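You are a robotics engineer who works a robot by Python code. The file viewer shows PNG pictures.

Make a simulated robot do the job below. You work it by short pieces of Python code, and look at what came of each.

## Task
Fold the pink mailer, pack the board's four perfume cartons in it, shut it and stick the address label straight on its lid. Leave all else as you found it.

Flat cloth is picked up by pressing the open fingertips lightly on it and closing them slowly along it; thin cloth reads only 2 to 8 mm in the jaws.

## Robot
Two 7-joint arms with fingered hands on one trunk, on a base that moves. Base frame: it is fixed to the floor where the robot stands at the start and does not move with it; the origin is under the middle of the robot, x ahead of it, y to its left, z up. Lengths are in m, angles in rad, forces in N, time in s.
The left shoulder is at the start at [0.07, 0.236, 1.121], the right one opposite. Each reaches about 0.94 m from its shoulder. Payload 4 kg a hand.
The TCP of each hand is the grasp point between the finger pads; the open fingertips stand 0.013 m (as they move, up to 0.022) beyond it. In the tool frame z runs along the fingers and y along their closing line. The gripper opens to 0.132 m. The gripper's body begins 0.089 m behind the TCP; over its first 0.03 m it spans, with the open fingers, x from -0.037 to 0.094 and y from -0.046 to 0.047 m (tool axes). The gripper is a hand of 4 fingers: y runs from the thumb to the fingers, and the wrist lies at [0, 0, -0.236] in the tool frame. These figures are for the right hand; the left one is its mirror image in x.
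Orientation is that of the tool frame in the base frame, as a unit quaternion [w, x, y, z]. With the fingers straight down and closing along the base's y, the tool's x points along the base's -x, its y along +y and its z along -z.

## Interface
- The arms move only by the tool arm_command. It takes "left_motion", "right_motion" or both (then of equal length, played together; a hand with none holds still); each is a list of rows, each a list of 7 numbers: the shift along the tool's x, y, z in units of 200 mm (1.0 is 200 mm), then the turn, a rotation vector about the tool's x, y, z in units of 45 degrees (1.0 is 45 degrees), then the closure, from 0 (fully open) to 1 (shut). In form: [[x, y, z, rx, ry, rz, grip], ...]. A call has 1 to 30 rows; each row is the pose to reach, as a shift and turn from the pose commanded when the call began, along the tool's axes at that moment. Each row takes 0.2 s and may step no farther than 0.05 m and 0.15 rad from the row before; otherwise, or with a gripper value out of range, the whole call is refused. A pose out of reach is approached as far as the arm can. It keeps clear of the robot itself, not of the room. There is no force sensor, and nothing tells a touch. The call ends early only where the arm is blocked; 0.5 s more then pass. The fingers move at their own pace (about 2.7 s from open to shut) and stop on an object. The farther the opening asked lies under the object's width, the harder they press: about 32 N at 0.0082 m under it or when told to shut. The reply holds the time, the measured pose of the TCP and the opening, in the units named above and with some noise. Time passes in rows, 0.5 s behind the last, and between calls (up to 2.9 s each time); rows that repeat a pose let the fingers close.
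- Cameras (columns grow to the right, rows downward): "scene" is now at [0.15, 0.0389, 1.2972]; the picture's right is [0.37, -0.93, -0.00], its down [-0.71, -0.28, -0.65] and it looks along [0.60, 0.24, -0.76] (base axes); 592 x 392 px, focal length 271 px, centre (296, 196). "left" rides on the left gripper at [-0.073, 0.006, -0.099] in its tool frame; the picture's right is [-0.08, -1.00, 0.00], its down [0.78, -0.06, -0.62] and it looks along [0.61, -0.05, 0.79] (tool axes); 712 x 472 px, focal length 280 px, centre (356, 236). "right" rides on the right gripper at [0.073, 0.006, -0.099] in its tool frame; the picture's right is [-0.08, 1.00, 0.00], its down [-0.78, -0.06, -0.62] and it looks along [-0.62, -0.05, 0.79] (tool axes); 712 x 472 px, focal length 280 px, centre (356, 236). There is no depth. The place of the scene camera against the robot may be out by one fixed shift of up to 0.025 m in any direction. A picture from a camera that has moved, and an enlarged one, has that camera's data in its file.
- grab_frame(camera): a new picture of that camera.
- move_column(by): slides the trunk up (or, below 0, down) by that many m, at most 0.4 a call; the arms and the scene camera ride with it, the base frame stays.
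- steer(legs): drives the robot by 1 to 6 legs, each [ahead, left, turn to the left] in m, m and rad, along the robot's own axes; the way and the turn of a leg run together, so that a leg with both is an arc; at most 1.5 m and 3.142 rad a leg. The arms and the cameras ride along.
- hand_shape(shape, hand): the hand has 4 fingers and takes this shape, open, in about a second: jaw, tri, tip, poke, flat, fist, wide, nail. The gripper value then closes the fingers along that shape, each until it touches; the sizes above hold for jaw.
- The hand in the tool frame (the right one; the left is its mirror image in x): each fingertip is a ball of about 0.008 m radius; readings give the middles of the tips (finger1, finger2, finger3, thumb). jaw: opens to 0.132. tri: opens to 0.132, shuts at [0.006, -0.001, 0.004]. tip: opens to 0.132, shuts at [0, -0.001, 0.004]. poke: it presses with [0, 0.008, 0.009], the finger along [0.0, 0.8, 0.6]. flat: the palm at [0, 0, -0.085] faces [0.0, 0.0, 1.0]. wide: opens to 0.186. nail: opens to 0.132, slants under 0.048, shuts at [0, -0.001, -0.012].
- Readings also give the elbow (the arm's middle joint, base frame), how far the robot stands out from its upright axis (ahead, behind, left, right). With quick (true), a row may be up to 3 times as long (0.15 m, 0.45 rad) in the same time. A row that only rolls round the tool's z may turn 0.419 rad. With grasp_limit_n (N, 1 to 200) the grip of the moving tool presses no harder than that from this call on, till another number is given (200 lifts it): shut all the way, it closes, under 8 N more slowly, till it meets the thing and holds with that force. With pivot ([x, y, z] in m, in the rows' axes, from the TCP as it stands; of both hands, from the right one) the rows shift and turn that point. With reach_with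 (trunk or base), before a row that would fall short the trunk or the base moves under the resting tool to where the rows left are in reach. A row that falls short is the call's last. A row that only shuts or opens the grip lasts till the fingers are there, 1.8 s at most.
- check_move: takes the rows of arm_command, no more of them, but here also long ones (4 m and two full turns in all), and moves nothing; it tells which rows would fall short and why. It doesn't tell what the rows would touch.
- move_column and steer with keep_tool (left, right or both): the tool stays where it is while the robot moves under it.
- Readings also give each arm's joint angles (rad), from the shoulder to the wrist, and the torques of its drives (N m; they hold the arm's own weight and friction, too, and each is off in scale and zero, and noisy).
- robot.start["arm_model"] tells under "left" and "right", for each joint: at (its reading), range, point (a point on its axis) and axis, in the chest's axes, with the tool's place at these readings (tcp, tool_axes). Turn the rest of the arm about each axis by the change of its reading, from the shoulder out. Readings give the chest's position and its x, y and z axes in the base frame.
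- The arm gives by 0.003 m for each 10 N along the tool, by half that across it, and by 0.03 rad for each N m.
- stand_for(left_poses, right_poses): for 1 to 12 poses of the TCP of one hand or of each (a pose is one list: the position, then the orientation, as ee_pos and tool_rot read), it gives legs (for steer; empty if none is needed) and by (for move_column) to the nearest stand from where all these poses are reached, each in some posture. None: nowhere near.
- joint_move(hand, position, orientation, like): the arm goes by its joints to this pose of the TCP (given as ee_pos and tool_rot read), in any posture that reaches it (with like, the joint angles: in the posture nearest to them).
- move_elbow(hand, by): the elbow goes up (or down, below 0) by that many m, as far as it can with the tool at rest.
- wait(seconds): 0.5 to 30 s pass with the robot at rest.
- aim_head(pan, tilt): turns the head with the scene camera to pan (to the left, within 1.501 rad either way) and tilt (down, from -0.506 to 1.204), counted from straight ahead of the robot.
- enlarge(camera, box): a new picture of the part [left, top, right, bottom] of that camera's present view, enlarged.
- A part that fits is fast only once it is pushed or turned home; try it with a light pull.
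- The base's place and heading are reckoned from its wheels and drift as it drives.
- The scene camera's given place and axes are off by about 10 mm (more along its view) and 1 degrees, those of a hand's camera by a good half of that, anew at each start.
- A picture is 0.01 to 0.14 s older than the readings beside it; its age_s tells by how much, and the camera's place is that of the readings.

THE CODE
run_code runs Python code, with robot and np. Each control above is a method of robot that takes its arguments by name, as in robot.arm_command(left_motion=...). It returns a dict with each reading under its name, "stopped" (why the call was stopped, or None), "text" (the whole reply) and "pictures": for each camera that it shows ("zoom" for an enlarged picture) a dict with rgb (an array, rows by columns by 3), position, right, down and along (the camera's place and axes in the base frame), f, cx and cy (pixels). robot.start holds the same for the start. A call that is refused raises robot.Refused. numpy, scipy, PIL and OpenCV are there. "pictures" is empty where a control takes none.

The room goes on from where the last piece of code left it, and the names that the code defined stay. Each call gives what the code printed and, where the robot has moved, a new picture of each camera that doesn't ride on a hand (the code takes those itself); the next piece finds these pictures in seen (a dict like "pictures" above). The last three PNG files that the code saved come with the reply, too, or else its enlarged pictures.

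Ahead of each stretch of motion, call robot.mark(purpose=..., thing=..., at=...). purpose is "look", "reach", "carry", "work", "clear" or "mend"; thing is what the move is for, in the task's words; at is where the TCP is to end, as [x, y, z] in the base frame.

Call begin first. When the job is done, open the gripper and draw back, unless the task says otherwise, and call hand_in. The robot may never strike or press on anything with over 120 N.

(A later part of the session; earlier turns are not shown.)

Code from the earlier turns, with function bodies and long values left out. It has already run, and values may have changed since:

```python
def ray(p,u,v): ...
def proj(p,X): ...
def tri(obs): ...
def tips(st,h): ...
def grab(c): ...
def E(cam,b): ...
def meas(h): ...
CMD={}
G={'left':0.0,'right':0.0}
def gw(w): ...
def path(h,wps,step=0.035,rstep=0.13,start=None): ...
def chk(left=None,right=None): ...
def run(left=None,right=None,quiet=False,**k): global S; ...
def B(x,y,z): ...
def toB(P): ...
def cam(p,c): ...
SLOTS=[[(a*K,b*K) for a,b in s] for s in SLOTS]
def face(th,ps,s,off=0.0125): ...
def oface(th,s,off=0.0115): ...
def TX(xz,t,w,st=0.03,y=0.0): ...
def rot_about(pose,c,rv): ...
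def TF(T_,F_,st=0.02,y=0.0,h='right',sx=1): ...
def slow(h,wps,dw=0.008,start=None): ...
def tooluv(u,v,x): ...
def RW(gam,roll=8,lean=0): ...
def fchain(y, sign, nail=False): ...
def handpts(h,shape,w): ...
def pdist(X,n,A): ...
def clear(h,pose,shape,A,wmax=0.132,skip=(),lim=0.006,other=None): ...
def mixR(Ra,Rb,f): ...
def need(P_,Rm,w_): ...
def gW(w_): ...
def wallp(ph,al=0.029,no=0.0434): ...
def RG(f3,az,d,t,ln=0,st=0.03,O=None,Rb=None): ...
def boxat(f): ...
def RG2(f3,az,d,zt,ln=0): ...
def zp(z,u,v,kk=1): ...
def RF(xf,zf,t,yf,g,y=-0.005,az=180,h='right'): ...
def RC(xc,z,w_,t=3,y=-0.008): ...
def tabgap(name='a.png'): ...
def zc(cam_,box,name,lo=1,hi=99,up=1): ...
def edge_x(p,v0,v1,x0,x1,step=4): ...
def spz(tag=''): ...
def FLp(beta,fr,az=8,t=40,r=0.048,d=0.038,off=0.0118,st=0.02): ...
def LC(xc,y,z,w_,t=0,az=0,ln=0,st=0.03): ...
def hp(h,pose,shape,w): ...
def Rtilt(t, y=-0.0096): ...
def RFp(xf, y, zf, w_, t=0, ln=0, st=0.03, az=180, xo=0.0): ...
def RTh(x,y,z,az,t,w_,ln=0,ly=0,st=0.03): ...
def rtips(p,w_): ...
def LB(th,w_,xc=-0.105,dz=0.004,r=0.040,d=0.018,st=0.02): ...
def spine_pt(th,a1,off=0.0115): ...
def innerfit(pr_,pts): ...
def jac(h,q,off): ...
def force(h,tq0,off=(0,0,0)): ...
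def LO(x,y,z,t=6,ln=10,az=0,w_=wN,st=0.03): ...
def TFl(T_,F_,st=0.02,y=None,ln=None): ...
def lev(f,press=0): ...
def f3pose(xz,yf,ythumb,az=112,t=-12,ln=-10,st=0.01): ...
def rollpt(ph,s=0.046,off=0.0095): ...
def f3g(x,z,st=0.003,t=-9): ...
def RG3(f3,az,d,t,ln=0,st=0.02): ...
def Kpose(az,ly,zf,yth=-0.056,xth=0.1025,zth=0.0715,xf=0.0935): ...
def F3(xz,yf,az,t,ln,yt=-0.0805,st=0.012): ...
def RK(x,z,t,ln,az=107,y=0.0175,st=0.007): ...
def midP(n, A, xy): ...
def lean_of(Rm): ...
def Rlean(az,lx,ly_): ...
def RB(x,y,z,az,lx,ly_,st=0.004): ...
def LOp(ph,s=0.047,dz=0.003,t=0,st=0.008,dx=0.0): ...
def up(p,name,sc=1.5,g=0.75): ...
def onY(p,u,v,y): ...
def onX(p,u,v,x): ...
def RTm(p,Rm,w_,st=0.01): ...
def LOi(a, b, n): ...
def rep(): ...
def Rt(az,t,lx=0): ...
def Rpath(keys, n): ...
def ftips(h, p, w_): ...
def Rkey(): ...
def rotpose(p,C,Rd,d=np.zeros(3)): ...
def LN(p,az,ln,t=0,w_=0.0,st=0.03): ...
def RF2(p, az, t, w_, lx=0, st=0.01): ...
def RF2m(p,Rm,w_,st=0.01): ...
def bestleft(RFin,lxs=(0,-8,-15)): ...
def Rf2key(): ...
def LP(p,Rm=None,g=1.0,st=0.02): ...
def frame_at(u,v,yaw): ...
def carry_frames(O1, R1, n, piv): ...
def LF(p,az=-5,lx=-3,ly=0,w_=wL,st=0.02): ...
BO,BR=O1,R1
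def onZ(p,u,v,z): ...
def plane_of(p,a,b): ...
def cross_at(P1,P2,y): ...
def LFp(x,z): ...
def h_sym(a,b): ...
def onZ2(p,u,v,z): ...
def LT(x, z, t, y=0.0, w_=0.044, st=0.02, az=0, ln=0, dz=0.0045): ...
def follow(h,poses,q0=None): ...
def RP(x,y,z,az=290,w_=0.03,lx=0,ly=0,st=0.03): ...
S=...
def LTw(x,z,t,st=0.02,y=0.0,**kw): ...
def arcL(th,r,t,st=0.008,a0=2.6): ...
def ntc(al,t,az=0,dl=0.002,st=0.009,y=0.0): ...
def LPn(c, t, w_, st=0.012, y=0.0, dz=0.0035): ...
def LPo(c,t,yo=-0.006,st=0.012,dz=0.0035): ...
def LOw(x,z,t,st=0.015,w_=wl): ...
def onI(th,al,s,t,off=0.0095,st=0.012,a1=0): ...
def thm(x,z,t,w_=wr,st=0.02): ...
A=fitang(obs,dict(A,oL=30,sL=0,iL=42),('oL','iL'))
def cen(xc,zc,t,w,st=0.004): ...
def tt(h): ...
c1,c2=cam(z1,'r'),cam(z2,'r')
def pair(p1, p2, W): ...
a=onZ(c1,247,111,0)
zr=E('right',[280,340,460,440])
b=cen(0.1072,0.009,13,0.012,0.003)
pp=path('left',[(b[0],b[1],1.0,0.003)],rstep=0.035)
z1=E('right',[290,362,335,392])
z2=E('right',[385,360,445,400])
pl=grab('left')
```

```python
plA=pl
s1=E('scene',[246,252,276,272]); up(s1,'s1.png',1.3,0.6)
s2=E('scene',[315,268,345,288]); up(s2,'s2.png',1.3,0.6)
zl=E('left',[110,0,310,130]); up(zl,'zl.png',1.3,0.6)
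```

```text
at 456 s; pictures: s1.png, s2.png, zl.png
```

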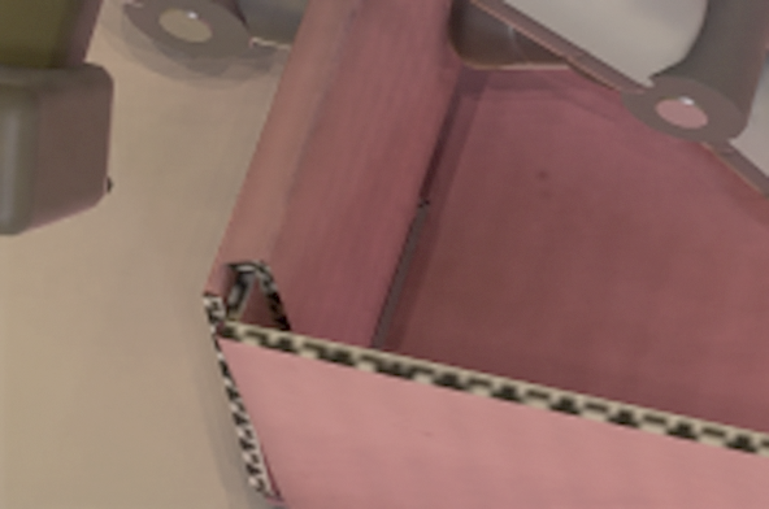

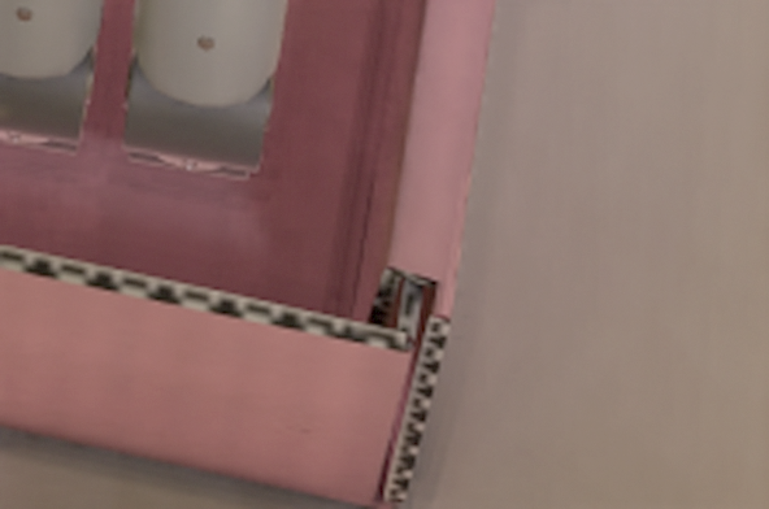

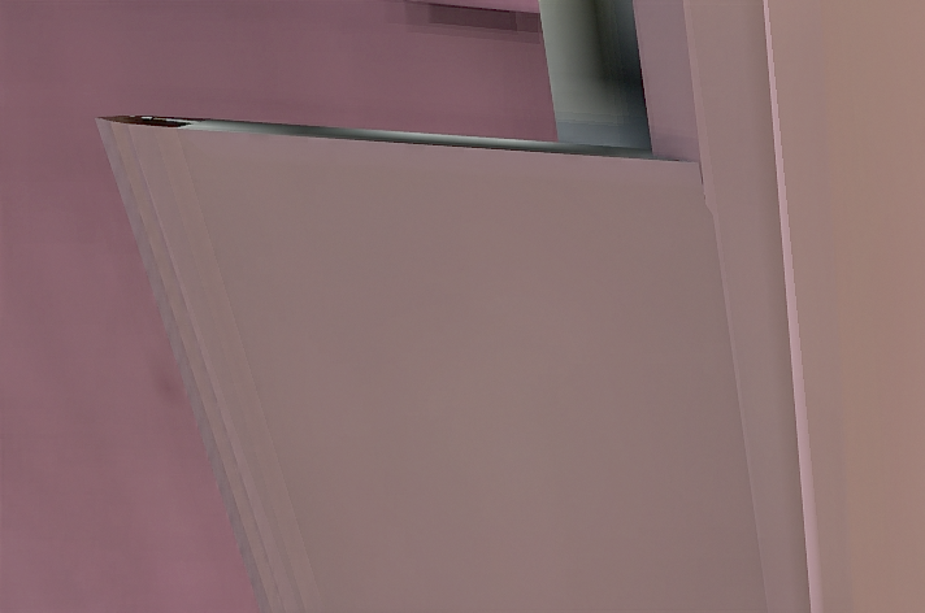

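```python
P,Rm=CMD['left']
run(left=[(P,Rm,1.0)]*3,quiet=True,grasp_limit_n=4); rep(); print(S['left_grip_width'],tt('left')[[1,3]].tolist())
z1=E('right',[290,362,335,392]); up(z1,'z1.png',1.0,0.55)
s1=E('scene',[246,252,276,272]); up(s1,'s1.png',1.0,0.6)
```

```text
L [[-0.0239, -0.022, 0.0133], [-0.0946, 0.0007, 0.0132], [-0.0166, 0.0241, 0.0184], [-0.1192, 0.001, 0.0093]]
R [[0.0723, -0.0113, 0.0086], [0.0491, -0.0126, 0.0091], [0.0265, -0.0137, 0.0095], [0.0482, 0.0185, 0.0116]]
FR (array([ -5. ,   9.1, -29. ]), array([-0.2, -2.7, -1.3,  0.9, -0.1, -0.5,  0.1])) FL (array([ 3. , -0.7, -4.9]), array([-0.7,  1.2,  0. , -1. ,  0.2,  0.5,  0.1]))
0.011 [[-0.0004, 0.0123, -0.0134], [0.0, -0.0126, -0.0148]]
at 457 s; pictures: scene, z1.png, s1.png
```

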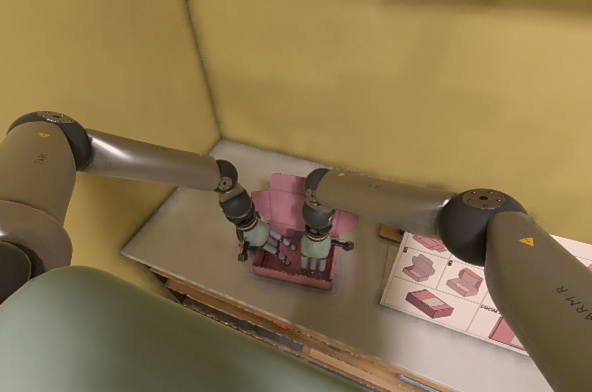

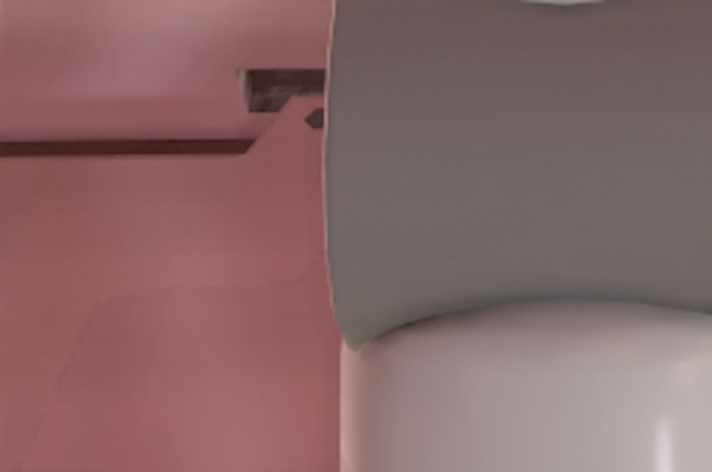

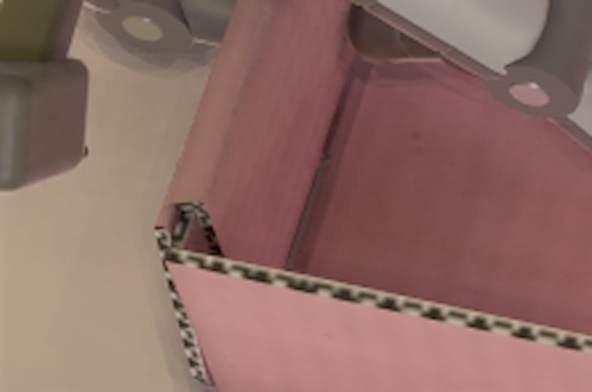

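```python
b=cen(0.1065,0.018,14,0.018,0.003)
pp=[(CMD['left'][0],CMD['left'][1],gw(0.018))]*2+path('left',[(b[0],b[1],gw(0.019),0.003)],rstep=0.035,start=(CMD['left'][0],CMD['left'][1],gw(0.018)))
run(left=pp,quiet=True,grasp_limit_n=12); rep(); print(S['left_grip_width'],tt('left')[[1,3]].tolist())
z1=E('right',[290,362,335,392]); up(z1,'z1.png',1.0,0.55)
s1=E('scene',[246,252,276,272]); up(s1,'s1.png',1.0,0.6)
zr=E('right',[280,340,460,440]); up(zr,'zr.png',1.5,0.55)
```

```text
L [[-0.0233, -0.0216, 0.0225], [-0.0896, 0.0015, 0.02], [-0.0161, 0.0245, 0.0276], [-0.1218, 0.0007, 0.0155]]
R [[0.0722, -0.0112, 0.0086], [0.049, -0.0125, 0.0091], [0.0264, -0.0137, 0.0095], [0.0481, 0.0185, 0.0116]]
FR (array([ -5.1,   9.6, -30. ]), array([-0.4, -3. , -1.2,  0.6, -0.2, -0.6,  0.1])) FL (array([-2.3, -0.4,  1.7]), array([-0.8,  1.4,  0.1, -0.5,  0.3,  0.3,  0.1]))
0.0186 [[0.0, 0.0163, -0.0116], [-0.0007, -0.016, -0.0148]]
at 459 s; pictures: scene, z1.png, s1.png, zr.png
```

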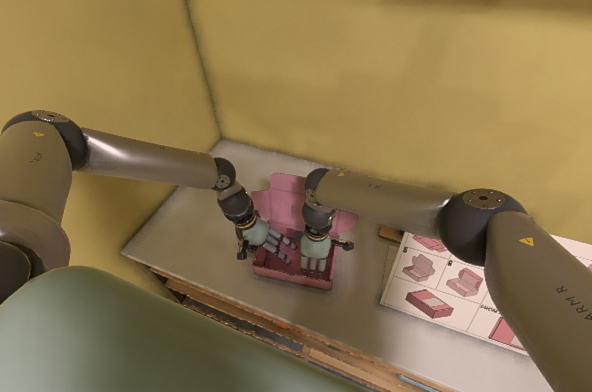

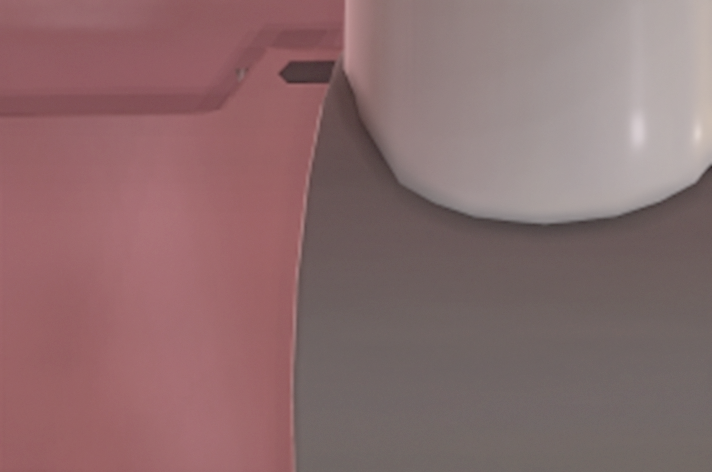

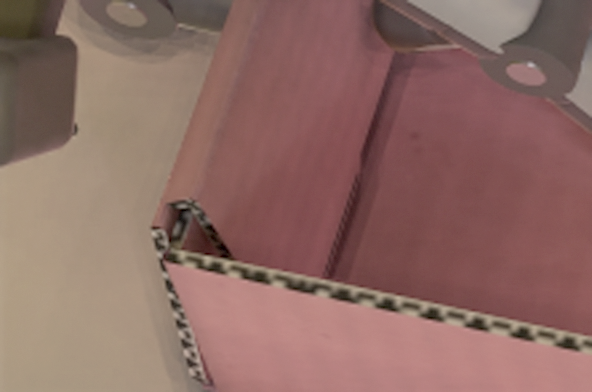

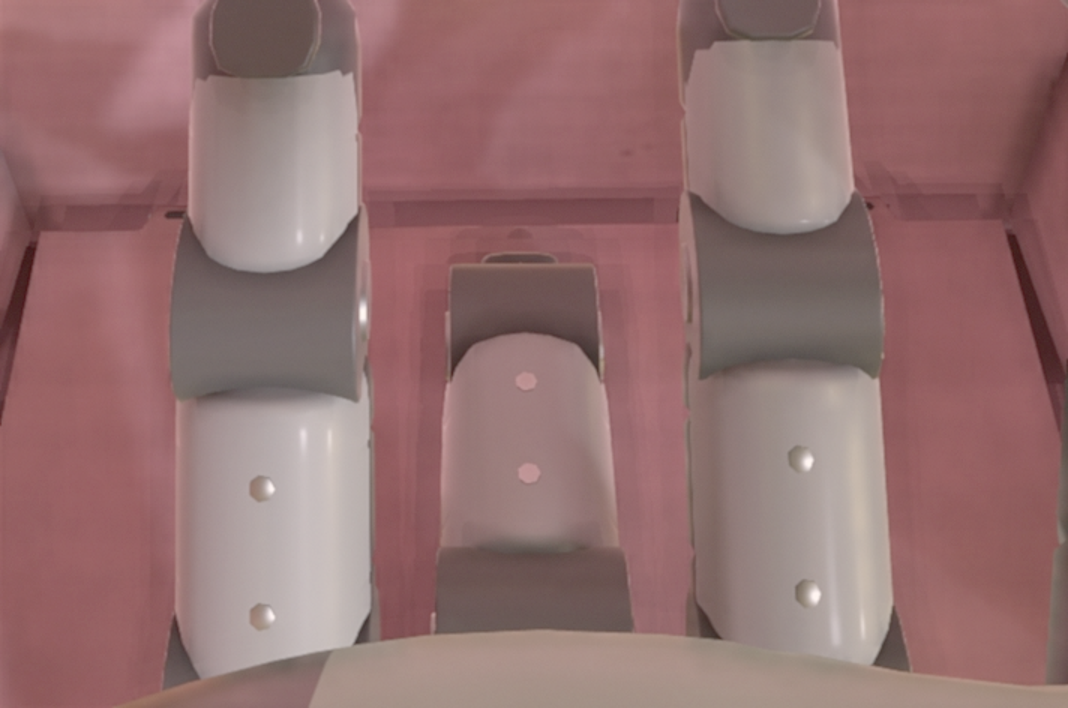

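```python
a=cen(0.1062,0.036,30,0.019,0.006)
robot.mark(purpose='mend',thing='pink mailer left tabs',at=list(map(float,a[0])))
pp=path('left',[(a[0],a[1],gw(0.019),0.006)],rstep=0.08)
b=cen(0.1072,0.035,30,0.012,0.003)
pp+=[(b[0],b[1],gw(0.008)),(b[0],b[1],1.0),(b[0],b[1],1.0)]
run(left=pp,quiet=True,grasp_limit_n=200); rep(); print(S['left_grip_width'],tt('left')[[1,3]].tolist())
z1=E('right',[290,362,335,392]); up(z1,'z1.png',1.0,0.55)
s1=E('scene',[246,252,276,272]); up(s1,'s1.png',1.0,0.6)
```

```text
L [[-0.0316, -0.0207, 0.0594], [-0.0973, 0.0022, 0.0397], [-0.0296, 0.0256, 0.0594], [-0.1209, 0.0013, 0.0288]]
R [[0.0722, -0.0111, 0.0086], [0.0491, -0.0125, 0.0091], [0.0265, -0.0136, 0.0095], [0.0481, 0.0186, 0.0116]]
FR (array([ -5.7,   8.9, -29.2]), array([-0.1, -3. , -1.5,  0.9, -0.1, -0.6,  0.1])) FL (array([ 1.3, -1.7,  6.5]), array([-2.7,  1.9, -0.1, -0.9,  0.7,  0.5,  0.1]))
0.0087 [[0.0001, 0.0123, -0.0118], [-0.0007, -0.0136, -0.0136]]
at 461 s; pictures: scene, z1.png, s1.png
```

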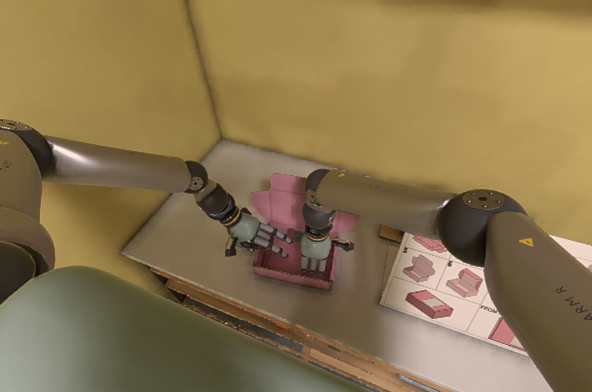

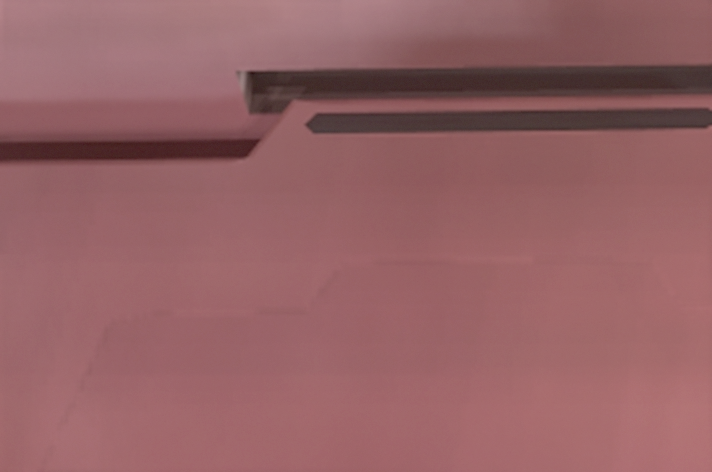

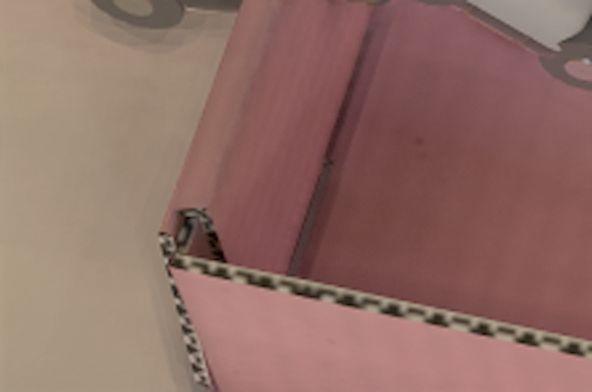

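```python
b=cen(0.1072,0.021,16,0.012,0.004)
pp=path('left',[(b[0],b[1],1.0,0.004)],rstep=0.07)
run(left=pp,quiet=True,grasp_limit_n=14); rep(); print(S['left_grip_width'],tt('left')[[1,3]].tolist())
z1=E('right',[290,362,335,392]); up(z1,'z0.png',1.0,0.55)
c=cen(0.1072,0.015,16,0.012,0.004); g_=gw(0.0135)
pp=[(b[0]+(c[0]-b[0])*f,b[1],g_) for f in (0.1,0.3,0.55,0.8,1.0)]
run(left=pp,quiet=True,grasp_limit_n=14); rep(); print(S['left_grip_width'],tt('left')[[1,3]].tolist())
z1=E('right',[290,362,335,392]); up(z1,'z1.png',1.0,0.55)
s1=E('scene',[246,252,276,272]); up(s1,'s1.png',1.0,0.6)
```

```text
L [[-0.0279, -0.0221, 0.0317], [-0.0962, 0.0016, 0.0307], [-0.0281, 0.024, 0.0322], [-0.1202, 0.0014, 0.0281]]
R [[0.0723, -0.0112, 0.0085], [0.0491, -0.0126, 0.0091], [0.0265, -0.0137, 0.0095], [0.0482, 0.0185, 0.0116]]
FR (array([ -4.8,   7.7, -28.8]), array([-0.6, -3.2, -0.9,  0.2, -0.2, -0.5,  0.2])) FL (array([  7.8,   2.8, -14.7]), array([-1.3,  2.5, -0.3, -0.8,  0.6,  0.5, -0.1]))
0.0125 [[0.0005, 0.0113, -0.0133], [0.0004, -0.0125, -0.0174]]
L [[-0.0277, -0.0211, 0.0204], [-0.0949, 0.0023, 0.0194], [-0.0278, 0.025, 0.0209], [-0.1202, 0.0027, 0.0163]]
R [[0.0722, -0.0112, 0.0085], [0.049, -0.0125, 0.0091], [0.0264, -0.0136, 0.0095], [0.0481, 0.0185, 0.0116]]
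FR (array([ -5.4,   8.8, -30.1]), array([-0.2, -2.6, -1.2,  0.6, -0.1, -0.5,  0.1])) FL (array([ 1.8, -0.6, -1.9]), array([-1.2,  1.7,  0.1, -0.8,  0.4,  0.4,  0. ]))
0.0147 [[0.0001, 0.0123, -0.0131], [0.0005, -0.0129, -0.017]]
at 464 s; pictures: scene, z0.png, z1.png, s1.png
```

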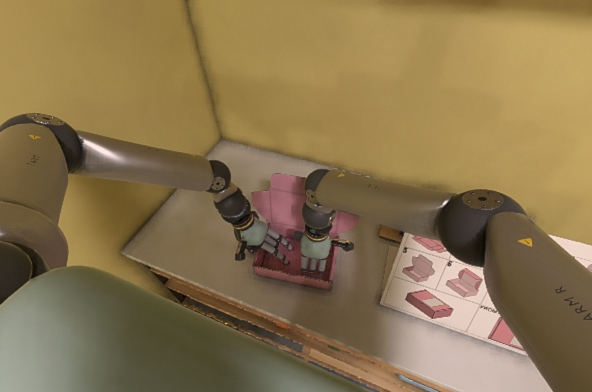

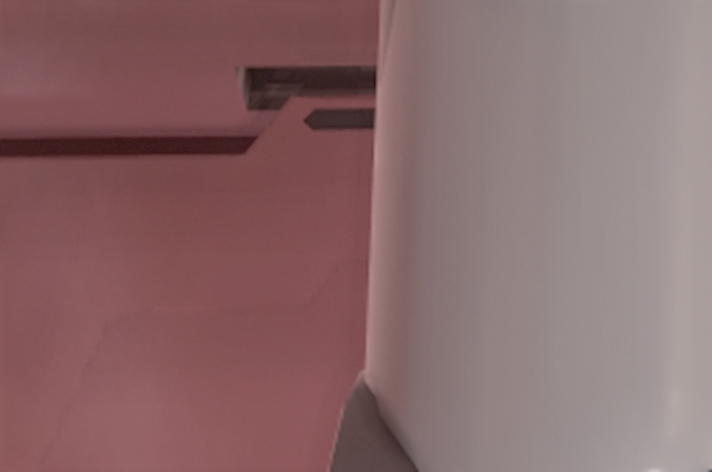

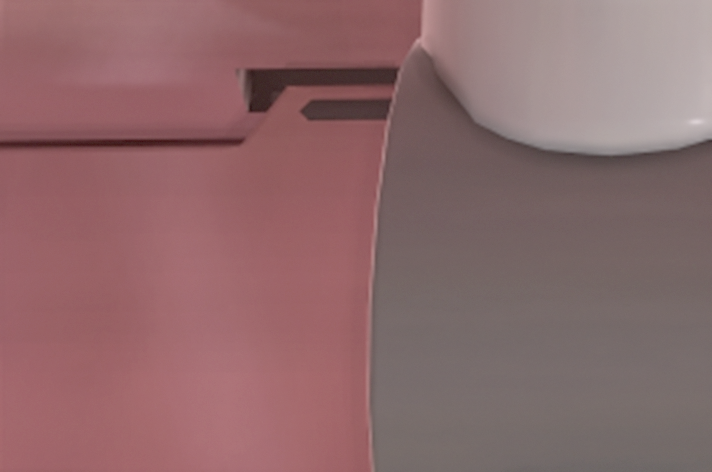

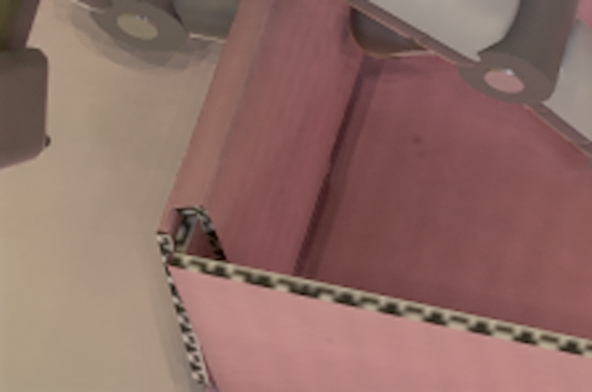

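```python
Lpose=(meas('left')[0],meas('left')[1],gw(0.0135))
def RTh(p,az,w,lx=0,ly=0,st=0.03):
    Rm=Rlean(az,lx,ly); return (B(*p)-Rm@np.array([0,-(w/2+0.0102),0.002]),Rm,gw(w),st)
A.update(oL=90,sL=62,iL=118)
res=[]
for az in (270,290,310,330):
  for w in (0.04,0.07,0.1):
    for lx in (0,8,16):
      for ly in (0,-8,-16):
        p=RTh((-0.103,-0.054,0.076),az,w,lx,ly)
        c=clear('right',p,'jaw',A,skip=('oL','sL','iL','eFL'),other=('left',Lpose,'nail',0.132),lim=0.03)
        hd=[x for x in c if x[0]=='hand']; ot=min([x[-1] for x in c if x[0]!='hand'] or [99])
        wr_=toB(p[0]+p[1]@np.array([0,0,-0.236]))[:2]-[-0.103,-0.054]
        res.append((hd[0][-1] if hd else 40,ot,round(np.linalg.norm(wr_)*1000),az,w,lx,ly,hd[0][1:3] if hd else ''))
for r in sorted([r for r in res if r[0]>=3 and r[1]>=3],key=lambda r:r[2])[:25]: print(r)
```

```text
(3, 13, 56, 270, 0.07, 8, 0, ('th0', 'palm'))
(3, 13, 71, 310, 0.07, 8, 0, ('th0', 'palm'))
(6, 13, 80, 270, 0.07, 16, 0, ('th0', 'palm'))
(3, 14, 84, 270, 0.07, 8, -8, ('th1', 'cam'))
(3, 13, 85, 310, 0.1, 8, 0, ('th1', 'cam'))
(4, 13, 89, 270, 0.1, 16, 0, ('th1', 'cam'))
(5, 8, 90, 330, 0.1, 8, 0, ('th1', 'cam'))
(5, 13, 91, 290, 0.07, 16, 0, ('th0', 'palm'))
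(4, 14, 99, 270, 0.04, 8, -16, ('th0', 'palm'))
(6, 14, 99, 270, 0.07, 16, -8, ('th1', 'cam'))
(5, 13, 99, 310, 0.07, 16, 0, ('th0', 'palm'))
(5, 13, 102, 290, 0.1, 16, 0, ('th1', 'cam'))
(3, 6, 105, 330, 0.1, 8, -8, ('th1', 'cam'))
(5, 14, 108, 290, 0.07, 16, -8, ('th1', 'cam'))
(6, 14, 111, 270, 0.04, 16, -16, ('th1', 'palm'))
(6, 13, 112, 310, 0.1, 16, 0, ('th1', 'cam'))
(4, 14, 113, 310, 0.07, 16, -8, ('th1', 'cam'))
(5, 14, 115, 290, 0.04, 16, -16, ('th0', 'palm'))
(7, 8, 119, 330, 0.1, 16, 0, ('th1', 'cam'))
(4, 14, 121, 290, 0.1, 16, -8, ('th1', 'cam'))
(4, 14, 122, 270, 0.07, 16, -16, ('th1', 'cam'))
(5, 14, 127, 310, 0.1, 16, -8, ('th1', 'cam'))
(3, 14, 128, 290, 0.07, 16, -16, ('th1', 'cam'))
(6, 6, 130, 330, 0.1, 16, -8, ('th1', 'cam'))
(4, 14, 145, 310, 0.1, 16, -16, ('th1', 'cam'))
at 464 s; pictures: none, as the robot has not moved
```

```python
res=[]
for az in (260,275,290):
  for w in (0.07,0.09):
    for lx in (20,27,34):
      for ly in (4,-3,-10):
        p=RTh((-0.103,-0.054,0.076),az,w,lx,ly)
        c=clear('right',p,'jaw',A,skip=('oL','sL','iL','eFL'),other=('left',Lpose,'nail',0.132),lim=0.03)
        hd=[x for x in c if x[0]=='hand']; ot=min([x[-1] for x in c if x[0]!='hand'] or [99])
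        res.append((hd[0][-1] if hd else 40,ot,az,w,lx,ly,hd[0][1:3] if hd else ''))
for r in sorted(res,key=lambda r:-r[0])[:14]: print(r)
azp,wp,lxp,lyp=275,0.08,27,-3
wps=[RP(0.052,-0.003,0.04,273,0.03,st=0.04),RP(0.035,-0.03,0.09,273,0.05,8,0,st=0.04),RTh((-0.04,-0.054,0.10),azp,wp,22,lyp,0.04),RTh((-0.085,-0.055,0.093),azp,wp,lxp,lyp,0.025),RTh((-0.103,-0.055,0.086),azp,wp,lxp,lyp,0.012)]
pp=path('right',wps)
for p in pp: print(clear('right',p,'jaw',A,skip=('base',),other=('left',Lpose,'nail',0.132),lim=0.006))
follow('right',pp[::2]); chk(right=pp)
```

```text
(11, 14, 260, 0.07, 34, -10, ('th1', 'cam'))
(11, 13, 260, 0.09, 34, 4, ('th1', 'f1_0'))
(11, 14, 275, 0.07, 34, -10, ('th1', 'cam'))
(11, 13, 275, 0.09, 34, 4, ('th1', 'f1_0'))
(11, 13, 290, 0.09, 34, 4, ('th1', 'f1_0'))
(10, 14, 260, 0.09, 34, -3, ('th1', 'cam'))
(10, 14, 275, 0.09, 34, -3, ('th1', 'cam'))
(10, 14, 290, 0.07, 34, -10, ('th1', 'cam'))
(10, 14, 290, 0.09, 34, -3, ('th1', 'cam'))
(9, 14, 260, 0.07, 27, -3, ('th1', 'f1_0'))
(9, 14, 260, 0.07, 27, -10, ('th1', 'cam'))
(9, 14, 260, 0.07, 34, -3, ('th1', 'f1_0'))
(9, 13, 260, 0.09, 27, 4, ('th1', 'cam'))
(9, 14, 260, 0.09, 34, -10, ('th1', 'cam'))
[]
[]
[]
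[]
[]
[]
[]
[]
[('hand', 'th2', 'f1_0', 14)]
[('hand', 'th2', 'cam', 12)]
[('sL', 'th2', 6), ('hand', 'th1', 'cam', 6)]
[ 1.29 -0.21 -1.92  1.04 -1.19 -0.09 -0.49] err 0.0000 0.000 elb [ 0.477 -0.262  1.197] wrist [ 0.568 -0.018  1.012]
[ 1.43 -0.13 -1.94  1.3  -1.13 -0.02 -0.32] err 0.0000 0.000 elb [ 0.495 -0.289  1.241] wrist [ 0.552 -0.028  1.059]
[ 1.42 -0.03 -1.87  1.54 -1.05 -0.12 -0.23] err 0.0000 0.000 elb [ 0.5   -0.323  1.24 ] wrist [ 0.511 -0.037  1.08 ]
[ 1.27  0.02 -1.77  1.69 -1.   -0.33 -0.25] err 0.0000 0.000 elb [ 0.49  -0.339  1.192] wrist [ 0.453 -0.034  1.07 ]
[ 1.14 -0.02 -1.67  1.59 -0.97 -0.39 -0.37] err 0.0000 0.000 elb [ 0.472 -0.325  1.151] wrist [ 0.449 -0.008  1.054]
[ 1.09 -0.07 -1.65  1.53 -0.98 -0.41 -0.41] err 0.0000 0.000 elb [ 0.464 -0.308  1.14 ] wrist [0.447 0.01  1.047]
every row is in reach
right fingertips at the last pose, as now bent (base frame): [[0.359, 0.257, 0.822], [0.347, 0.273, 0.833], [0.335, 0.29, 0.843], [0.373, 0.289, 0.837]]
at 464 s; pictures: scene
```

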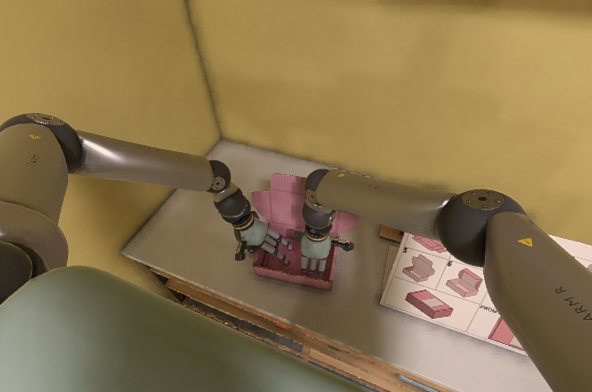

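```python
azp,wp,lxp,lyp=275,0.075,30,-4
wps=[RP(0.052,-0.003,0.04,273,0.03,st=0.025),RP(0.035,-0.03,0.09,273,0.05,8,0,st=0.04),RTh((-0.04,-0.054,0.10),azp,wp,22,lyp,0.04),RTh((-0.085,-0.054,0.092),azp,wp,lxp,lyp,0.025),RTh((-0.102,-0.054,0.086),azp,wp,lxp,lyp,0.01)]
robot.mark(purpose='reach',thing='pink mailer left wall ridge',at=list(map(float,wps[-1][0])))
run(right=path('right',wps),quiet=True); rep(); print(S['left_grip_width'])
pl=grab('left'); pr=grab('right'); up(pl,'l.png',1.5); up(pr,'r.png',1.5); tqR1=np.array(S['right_joint torques'])
```

```text
L [[-0.0277, -0.0217, 0.0176], [-0.095, 0.0015, 0.0157], [-0.0279, 0.0244, 0.0177], [-0.1185, 0.002, 0.0137]]
R [[-0.0821, -0.1445, 0.0635], [-0.1024, -0.1466, 0.0763], [-0.1221, -0.1477, 0.0861], [-0.1039, -0.0547, 0.0855]]
FR (array([-2.7, -2.2,  4.8]), array([-1.1, -0.3,  0.5,  0.2, -0.1, -0.2,  0.1])) FL (array([ 0.2, -0.2, -0.3]), array([-1.2,  1.6,  0.1, -0.7,  0.4,  0.4,  0. ]))
0.0126
at 468 s; pictures: scene, l.png, r.png
```

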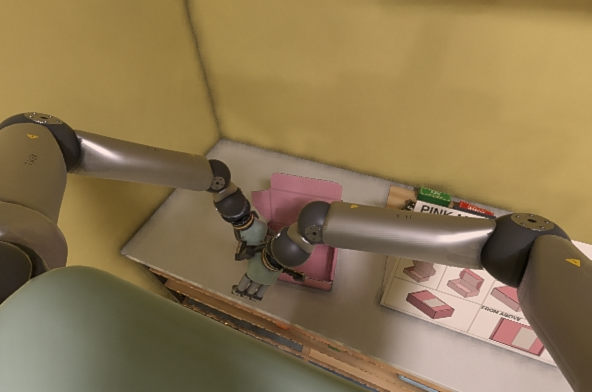

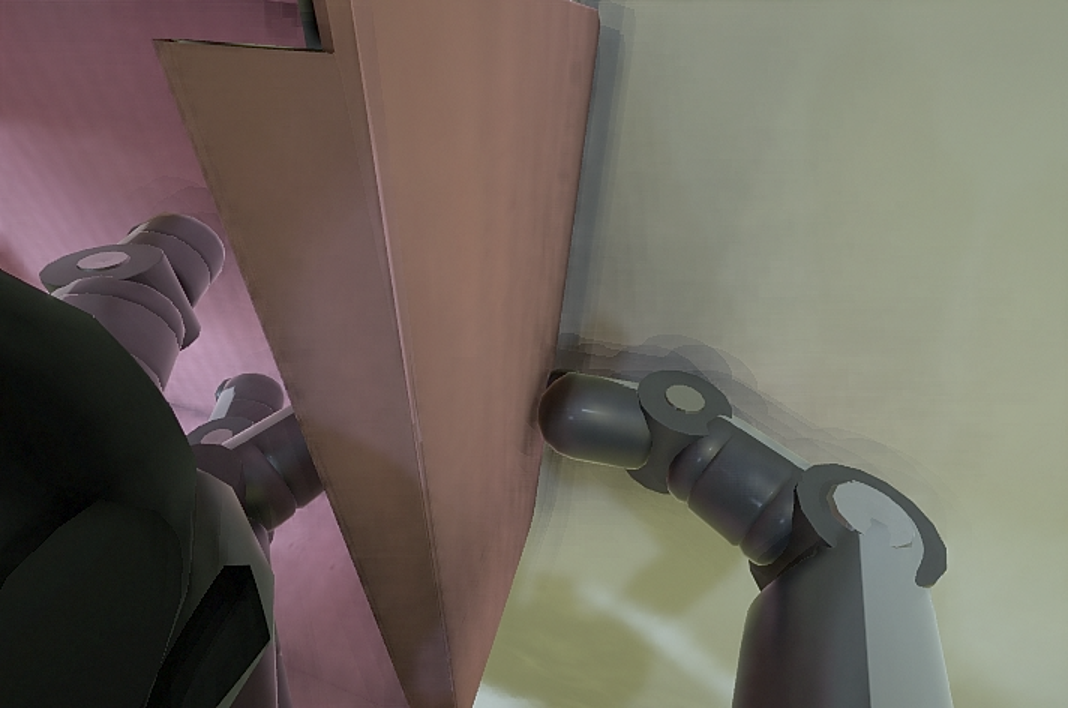

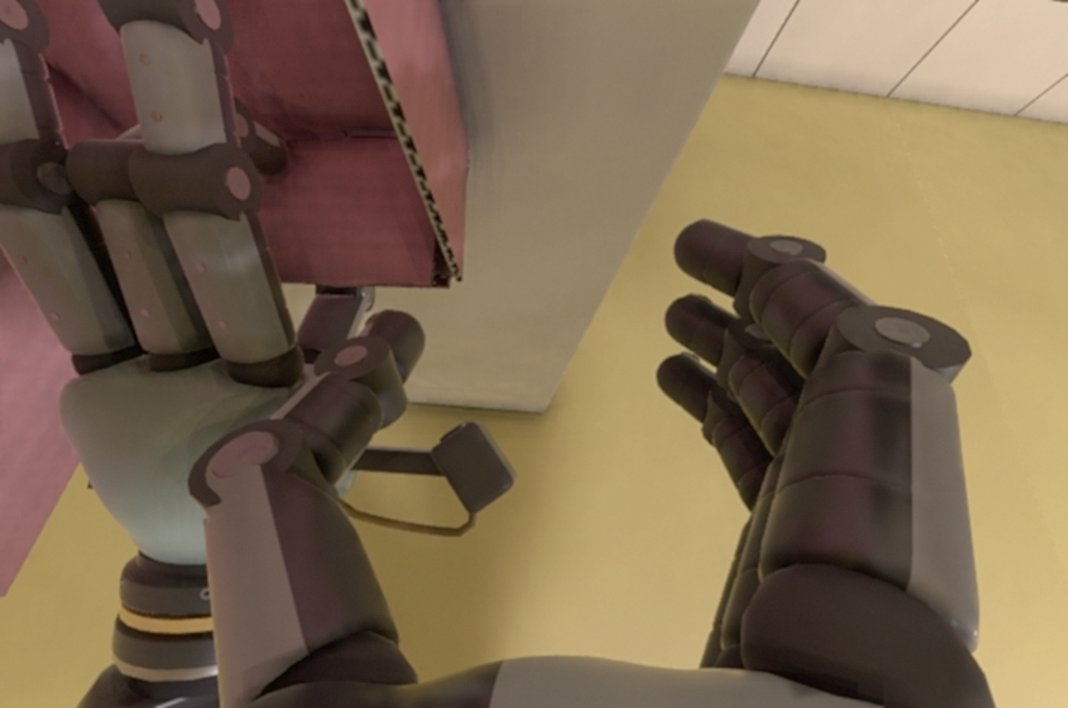

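```python
zr=E('right',[200,60,320,220]); up(zr,'zr.png',1.6,0.55)
zt=E('right',[215,75,275,105]); up(zt,'zt.png',1.2,0.55)
cl,cr=cam(pl,'l'),cam(pr,'r')
X_,r_=tri([(cl,153/1.5,39/1.5),(cr,434/1.5,286/1.5)]); print('ridge corner',toB(X_).round(4),r_)
print('thumb in R',proj(cr,tips(S,'right')[3:4])*1.5,'in L',proj(cl,tips(S,'right')[3:4])*1.5, 'camL',toB(np.array(cl['position'])).round(4),'camR',toB(np.array(cr['position'])).round(4))
for z in (0.064,0.066,0.068,0.07): print(z,onZ(cr,434/1.5,286/1.5,z),onZ(cl,153/1.5,39/1.5,z))
print('slot',onZ(cr,345/1.5,131/1.5,0))
```

```text
ridge corner [-0.1004 -0.0658  0.0659] [0.0004, 0.0004]
thumb in R [[390.7153 345.7259]] in L [[-428.8726  785.4308]] camL [-0.1204 -0.0672  0.0821] camR [ 0.0136 -0.1054  0.1336]
0.064 [-0.1036 -0.0651  0.064 ] [-0.0978 -0.0652  0.064 ]
0.066 [-0.1002 -0.0662  0.066 ] [-0.1003 -0.0654  0.066 ]
0.068 [-0.0968 -0.0674  0.068 ] [-0.1028 -0.0657  0.068 ]
0.07 [-0.0935 -0.0686  0.07  ] [-0.1053 -0.0659  0.07  ]
slot [-0.1    -0.0222  0.    ]
at 468 s; pictures: zr.png, zt.png
```

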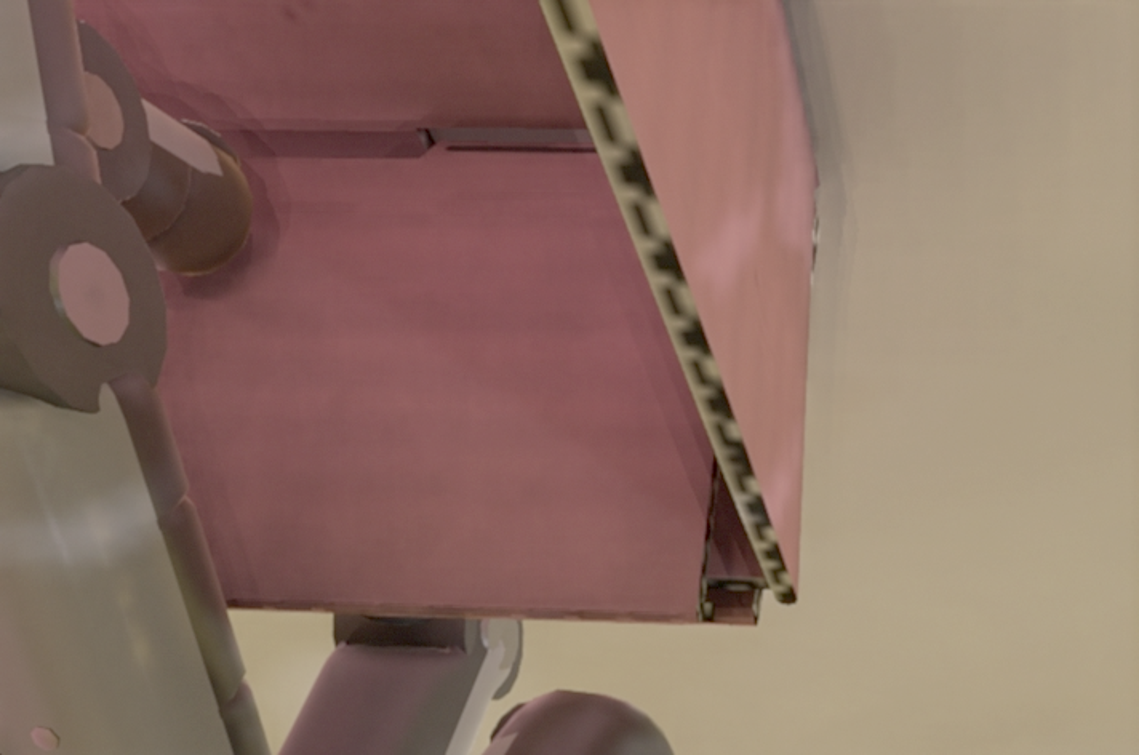

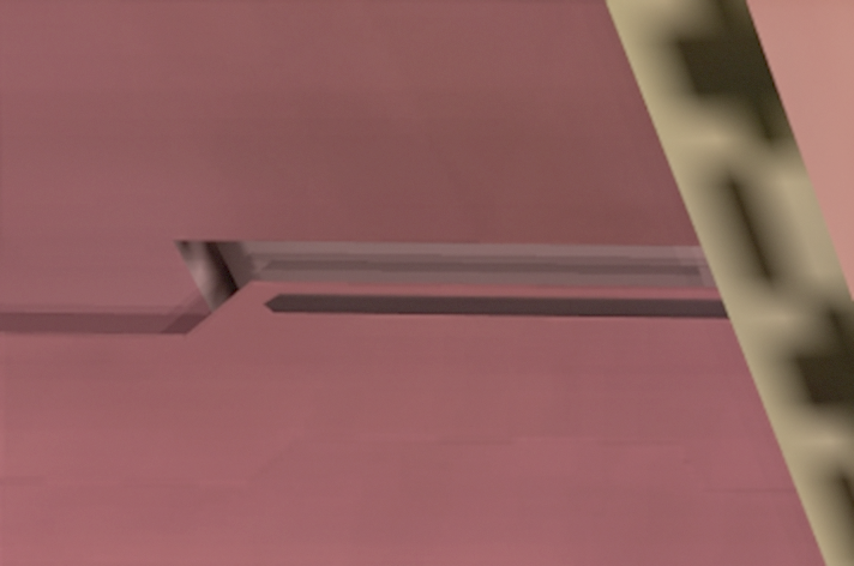

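```python
p1=RTh((-0.1022,-0.053,0.075),azp,wp,lxp,lyp,0.006); p2=RTh((-0.1022,-0.053,0.065),azp,wp,lxp,lyp,0.003)
robot.mark(purpose='work',thing='pink mailer left tabs',at=list(map(float,p2[0])))
run(right=path('right',[p1,p2]),quiet=True); rep(); print(S['left_grip_width'],force('right',tqR1,(0,-0.048,0.004))[0])
pr=grab('right'); up(pr,'r.png',1.5); cr=cam(pr,'r')
def tabzoom(p=(-0.1,-0.03,0),name='zt.png',hw=30,cam_='right'):
    c=cam(grab(cam_),cam_[0]); u,v=proj(c,B(*p)[None])[0]; z=E(cam_,[int(u-hw),int(v-hw*0.66),int(u+hw),int(v+hw*0.66)]); up(z,name,1.2,0.55); return z
zt=tabzoom()
```

```text
L [[-0.0274, -0.022, 0.0179], [-0.0947, 0.0012, 0.016], [-0.0275, 0.0241, 0.0181], [-0.1181, 0.0016, 0.014]]
R [[-0.0846, -0.1434, 0.048], [-0.1048, -0.1459, 0.061], [-0.1244, -0.1473, 0.0708], [-0.1069, -0.0534, 0.0715]]
FR (array([ -2.8,  -0.4, -12.2]), array([-1.5, -0.6,  0.1,  0.7,  0. , -0.5,  0.1])) FL (array([-0.5, -1.2,  0.4]), array([-1.2,  1.9, -0.1, -1. ,  0.5,  0.5,  0. ]))
0.0127 [ -0.    1.6 -17. ]
at 469 s; pictures: scene, r.png, zt.png
```

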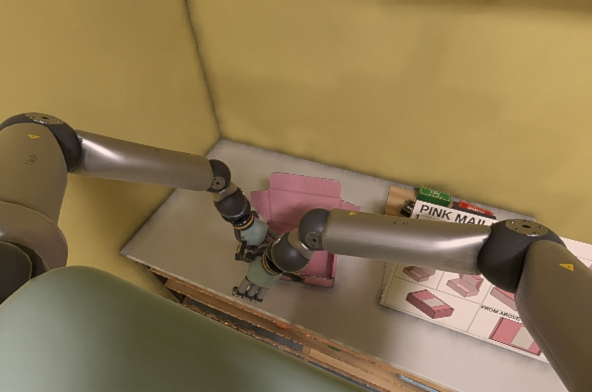

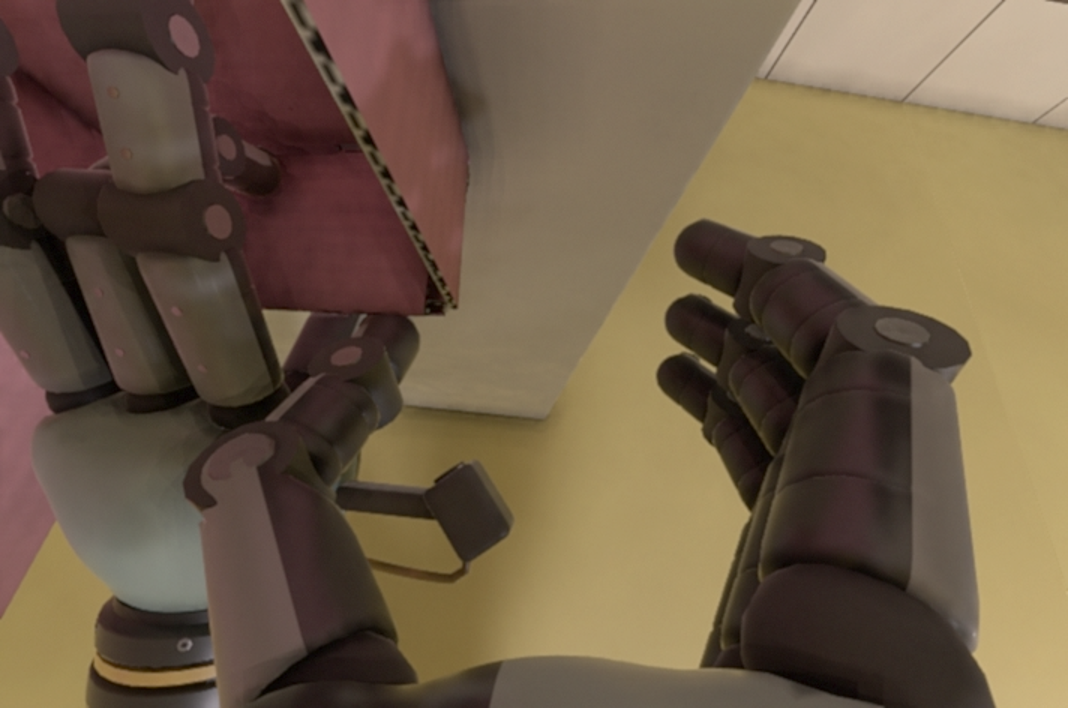

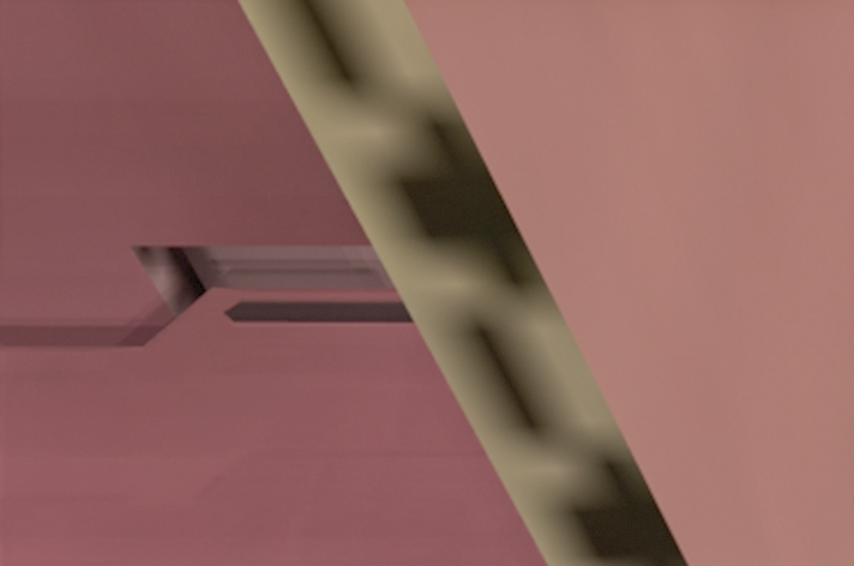

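```python
p0=RTh((-0.1005,-0.053,0.0745),azp,wp,lxp,lyp,0.004)
PL,RL=CMD['left']; g2=gw(0.0168); PL2=PL+BR@np.array([0.0012,0,0])
pr_=path('right',[p0]); n=len(pr_)
run(right=pr_+[pr_[-1]]*2,left=[(PL,RL,G['left'])]*(n-1)+[(PL2,RL,g2)]*3,quiet=True); rep(); print(S['left_grip_width'],force('right',tqR1,(0,-0.048,0.004))[0])
zt=tabzoom(name='zt0.png')
```

```text
L [[-0.0252, -0.0226, 0.0187], [-0.0926, 0.0001, 0.0179], [-0.0254, 0.0235, 0.0188], [-0.1175, -0.0, 0.0128]]
R [[-0.0797, -0.1429, 0.0504], [-0.1, -0.1451, 0.0632], [-0.1197, -0.1462, 0.0729], [-0.1023, -0.055, 0.0715]]
FR (array([-0.6, -3.4,  3.1]), array([-1.3, -0.6,  0.3,  0.5, -0. , -0.4,  0.1])) FL (array([-1.1,  0.8, -0.3]), array([-1.3,  1.6,  0.2, -0.8,  0.3,  0.4,  0. ]))
0.0146 [ 2.2 -1.3 -1.6]
at 471 s; pictures: scene, zt0.png
```

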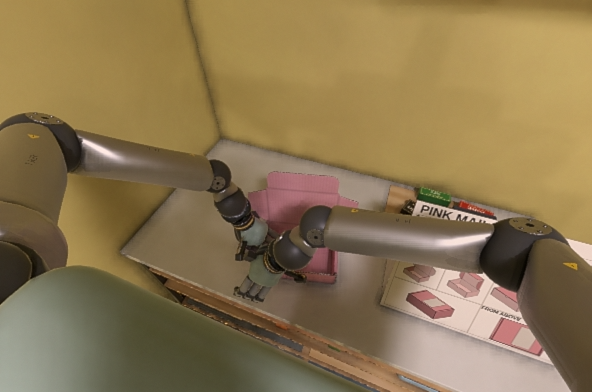

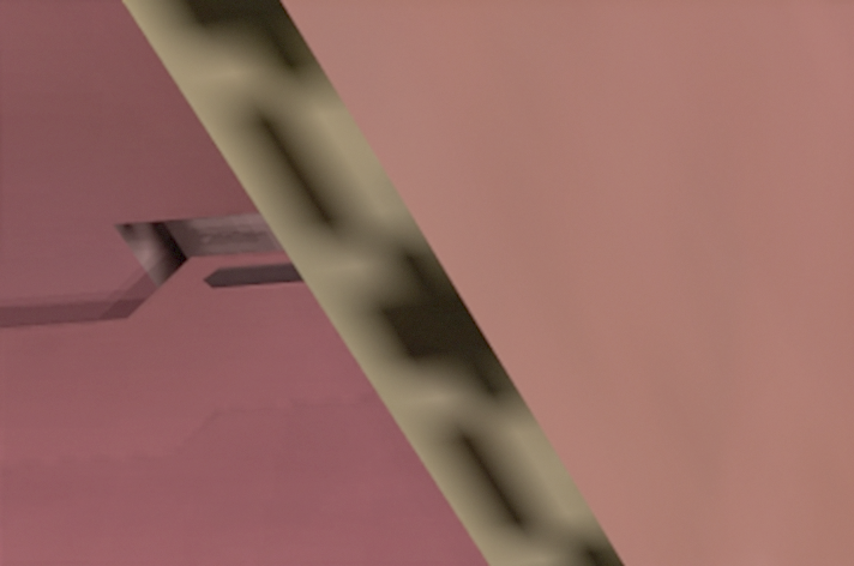

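```python
p0=RTh((-0.1005,-0.053,0.079),azp,wp,lxp,lyp,0.005)
PL,RL=CMD['left']; g2=gw(0.0200); PL2=PL+BR@np.array([0.0005,0,0])
pr_=path('right',[p0]); n=len(pr_)
run(right=pr_+[pr_[-1]]*2,left=[(PL,RL,G['left'])]*(n)+[(PL2,RL,g2)]*2,quiet=True); rep(); print(S['left_grip_width'],force('right',tqR1,(0,-0.048,0.004))[0])
zt=tabzoom(name='zt0.png'); pr=grab('right'); up(pr,'r.png',1.5); pl=grab('left'); up(pl,'l.png',1.0)
```

```text
L [[-0.0276, -0.0225, 0.0195], [-0.0925, 0.001, 0.0192], [-0.0278, 0.0236, 0.0197], [-0.1234, -0.0, 0.0122]]
R [[-0.0797, -0.1429, 0.0545], [-0.1001, -0.1451, 0.0673], [-0.1197, -0.1462, 0.077], [-0.1015, -0.0547, 0.0753]]
FR (array([-1.8, -2.7,  6.7]), array([-1.9, -0.4,  0.5,  0.6,  0. , -0.5,  0.2])) FL (array([-0.1, -0.7, -0.3]), array([-1.3,  1.8,  0.1, -0.8,  0.4,  0.4,  0. ]))
0.0184 [ 1.  -0.6  2. ]
at 472 s; pictures: scene, zt0.png, r.png, l.png
```

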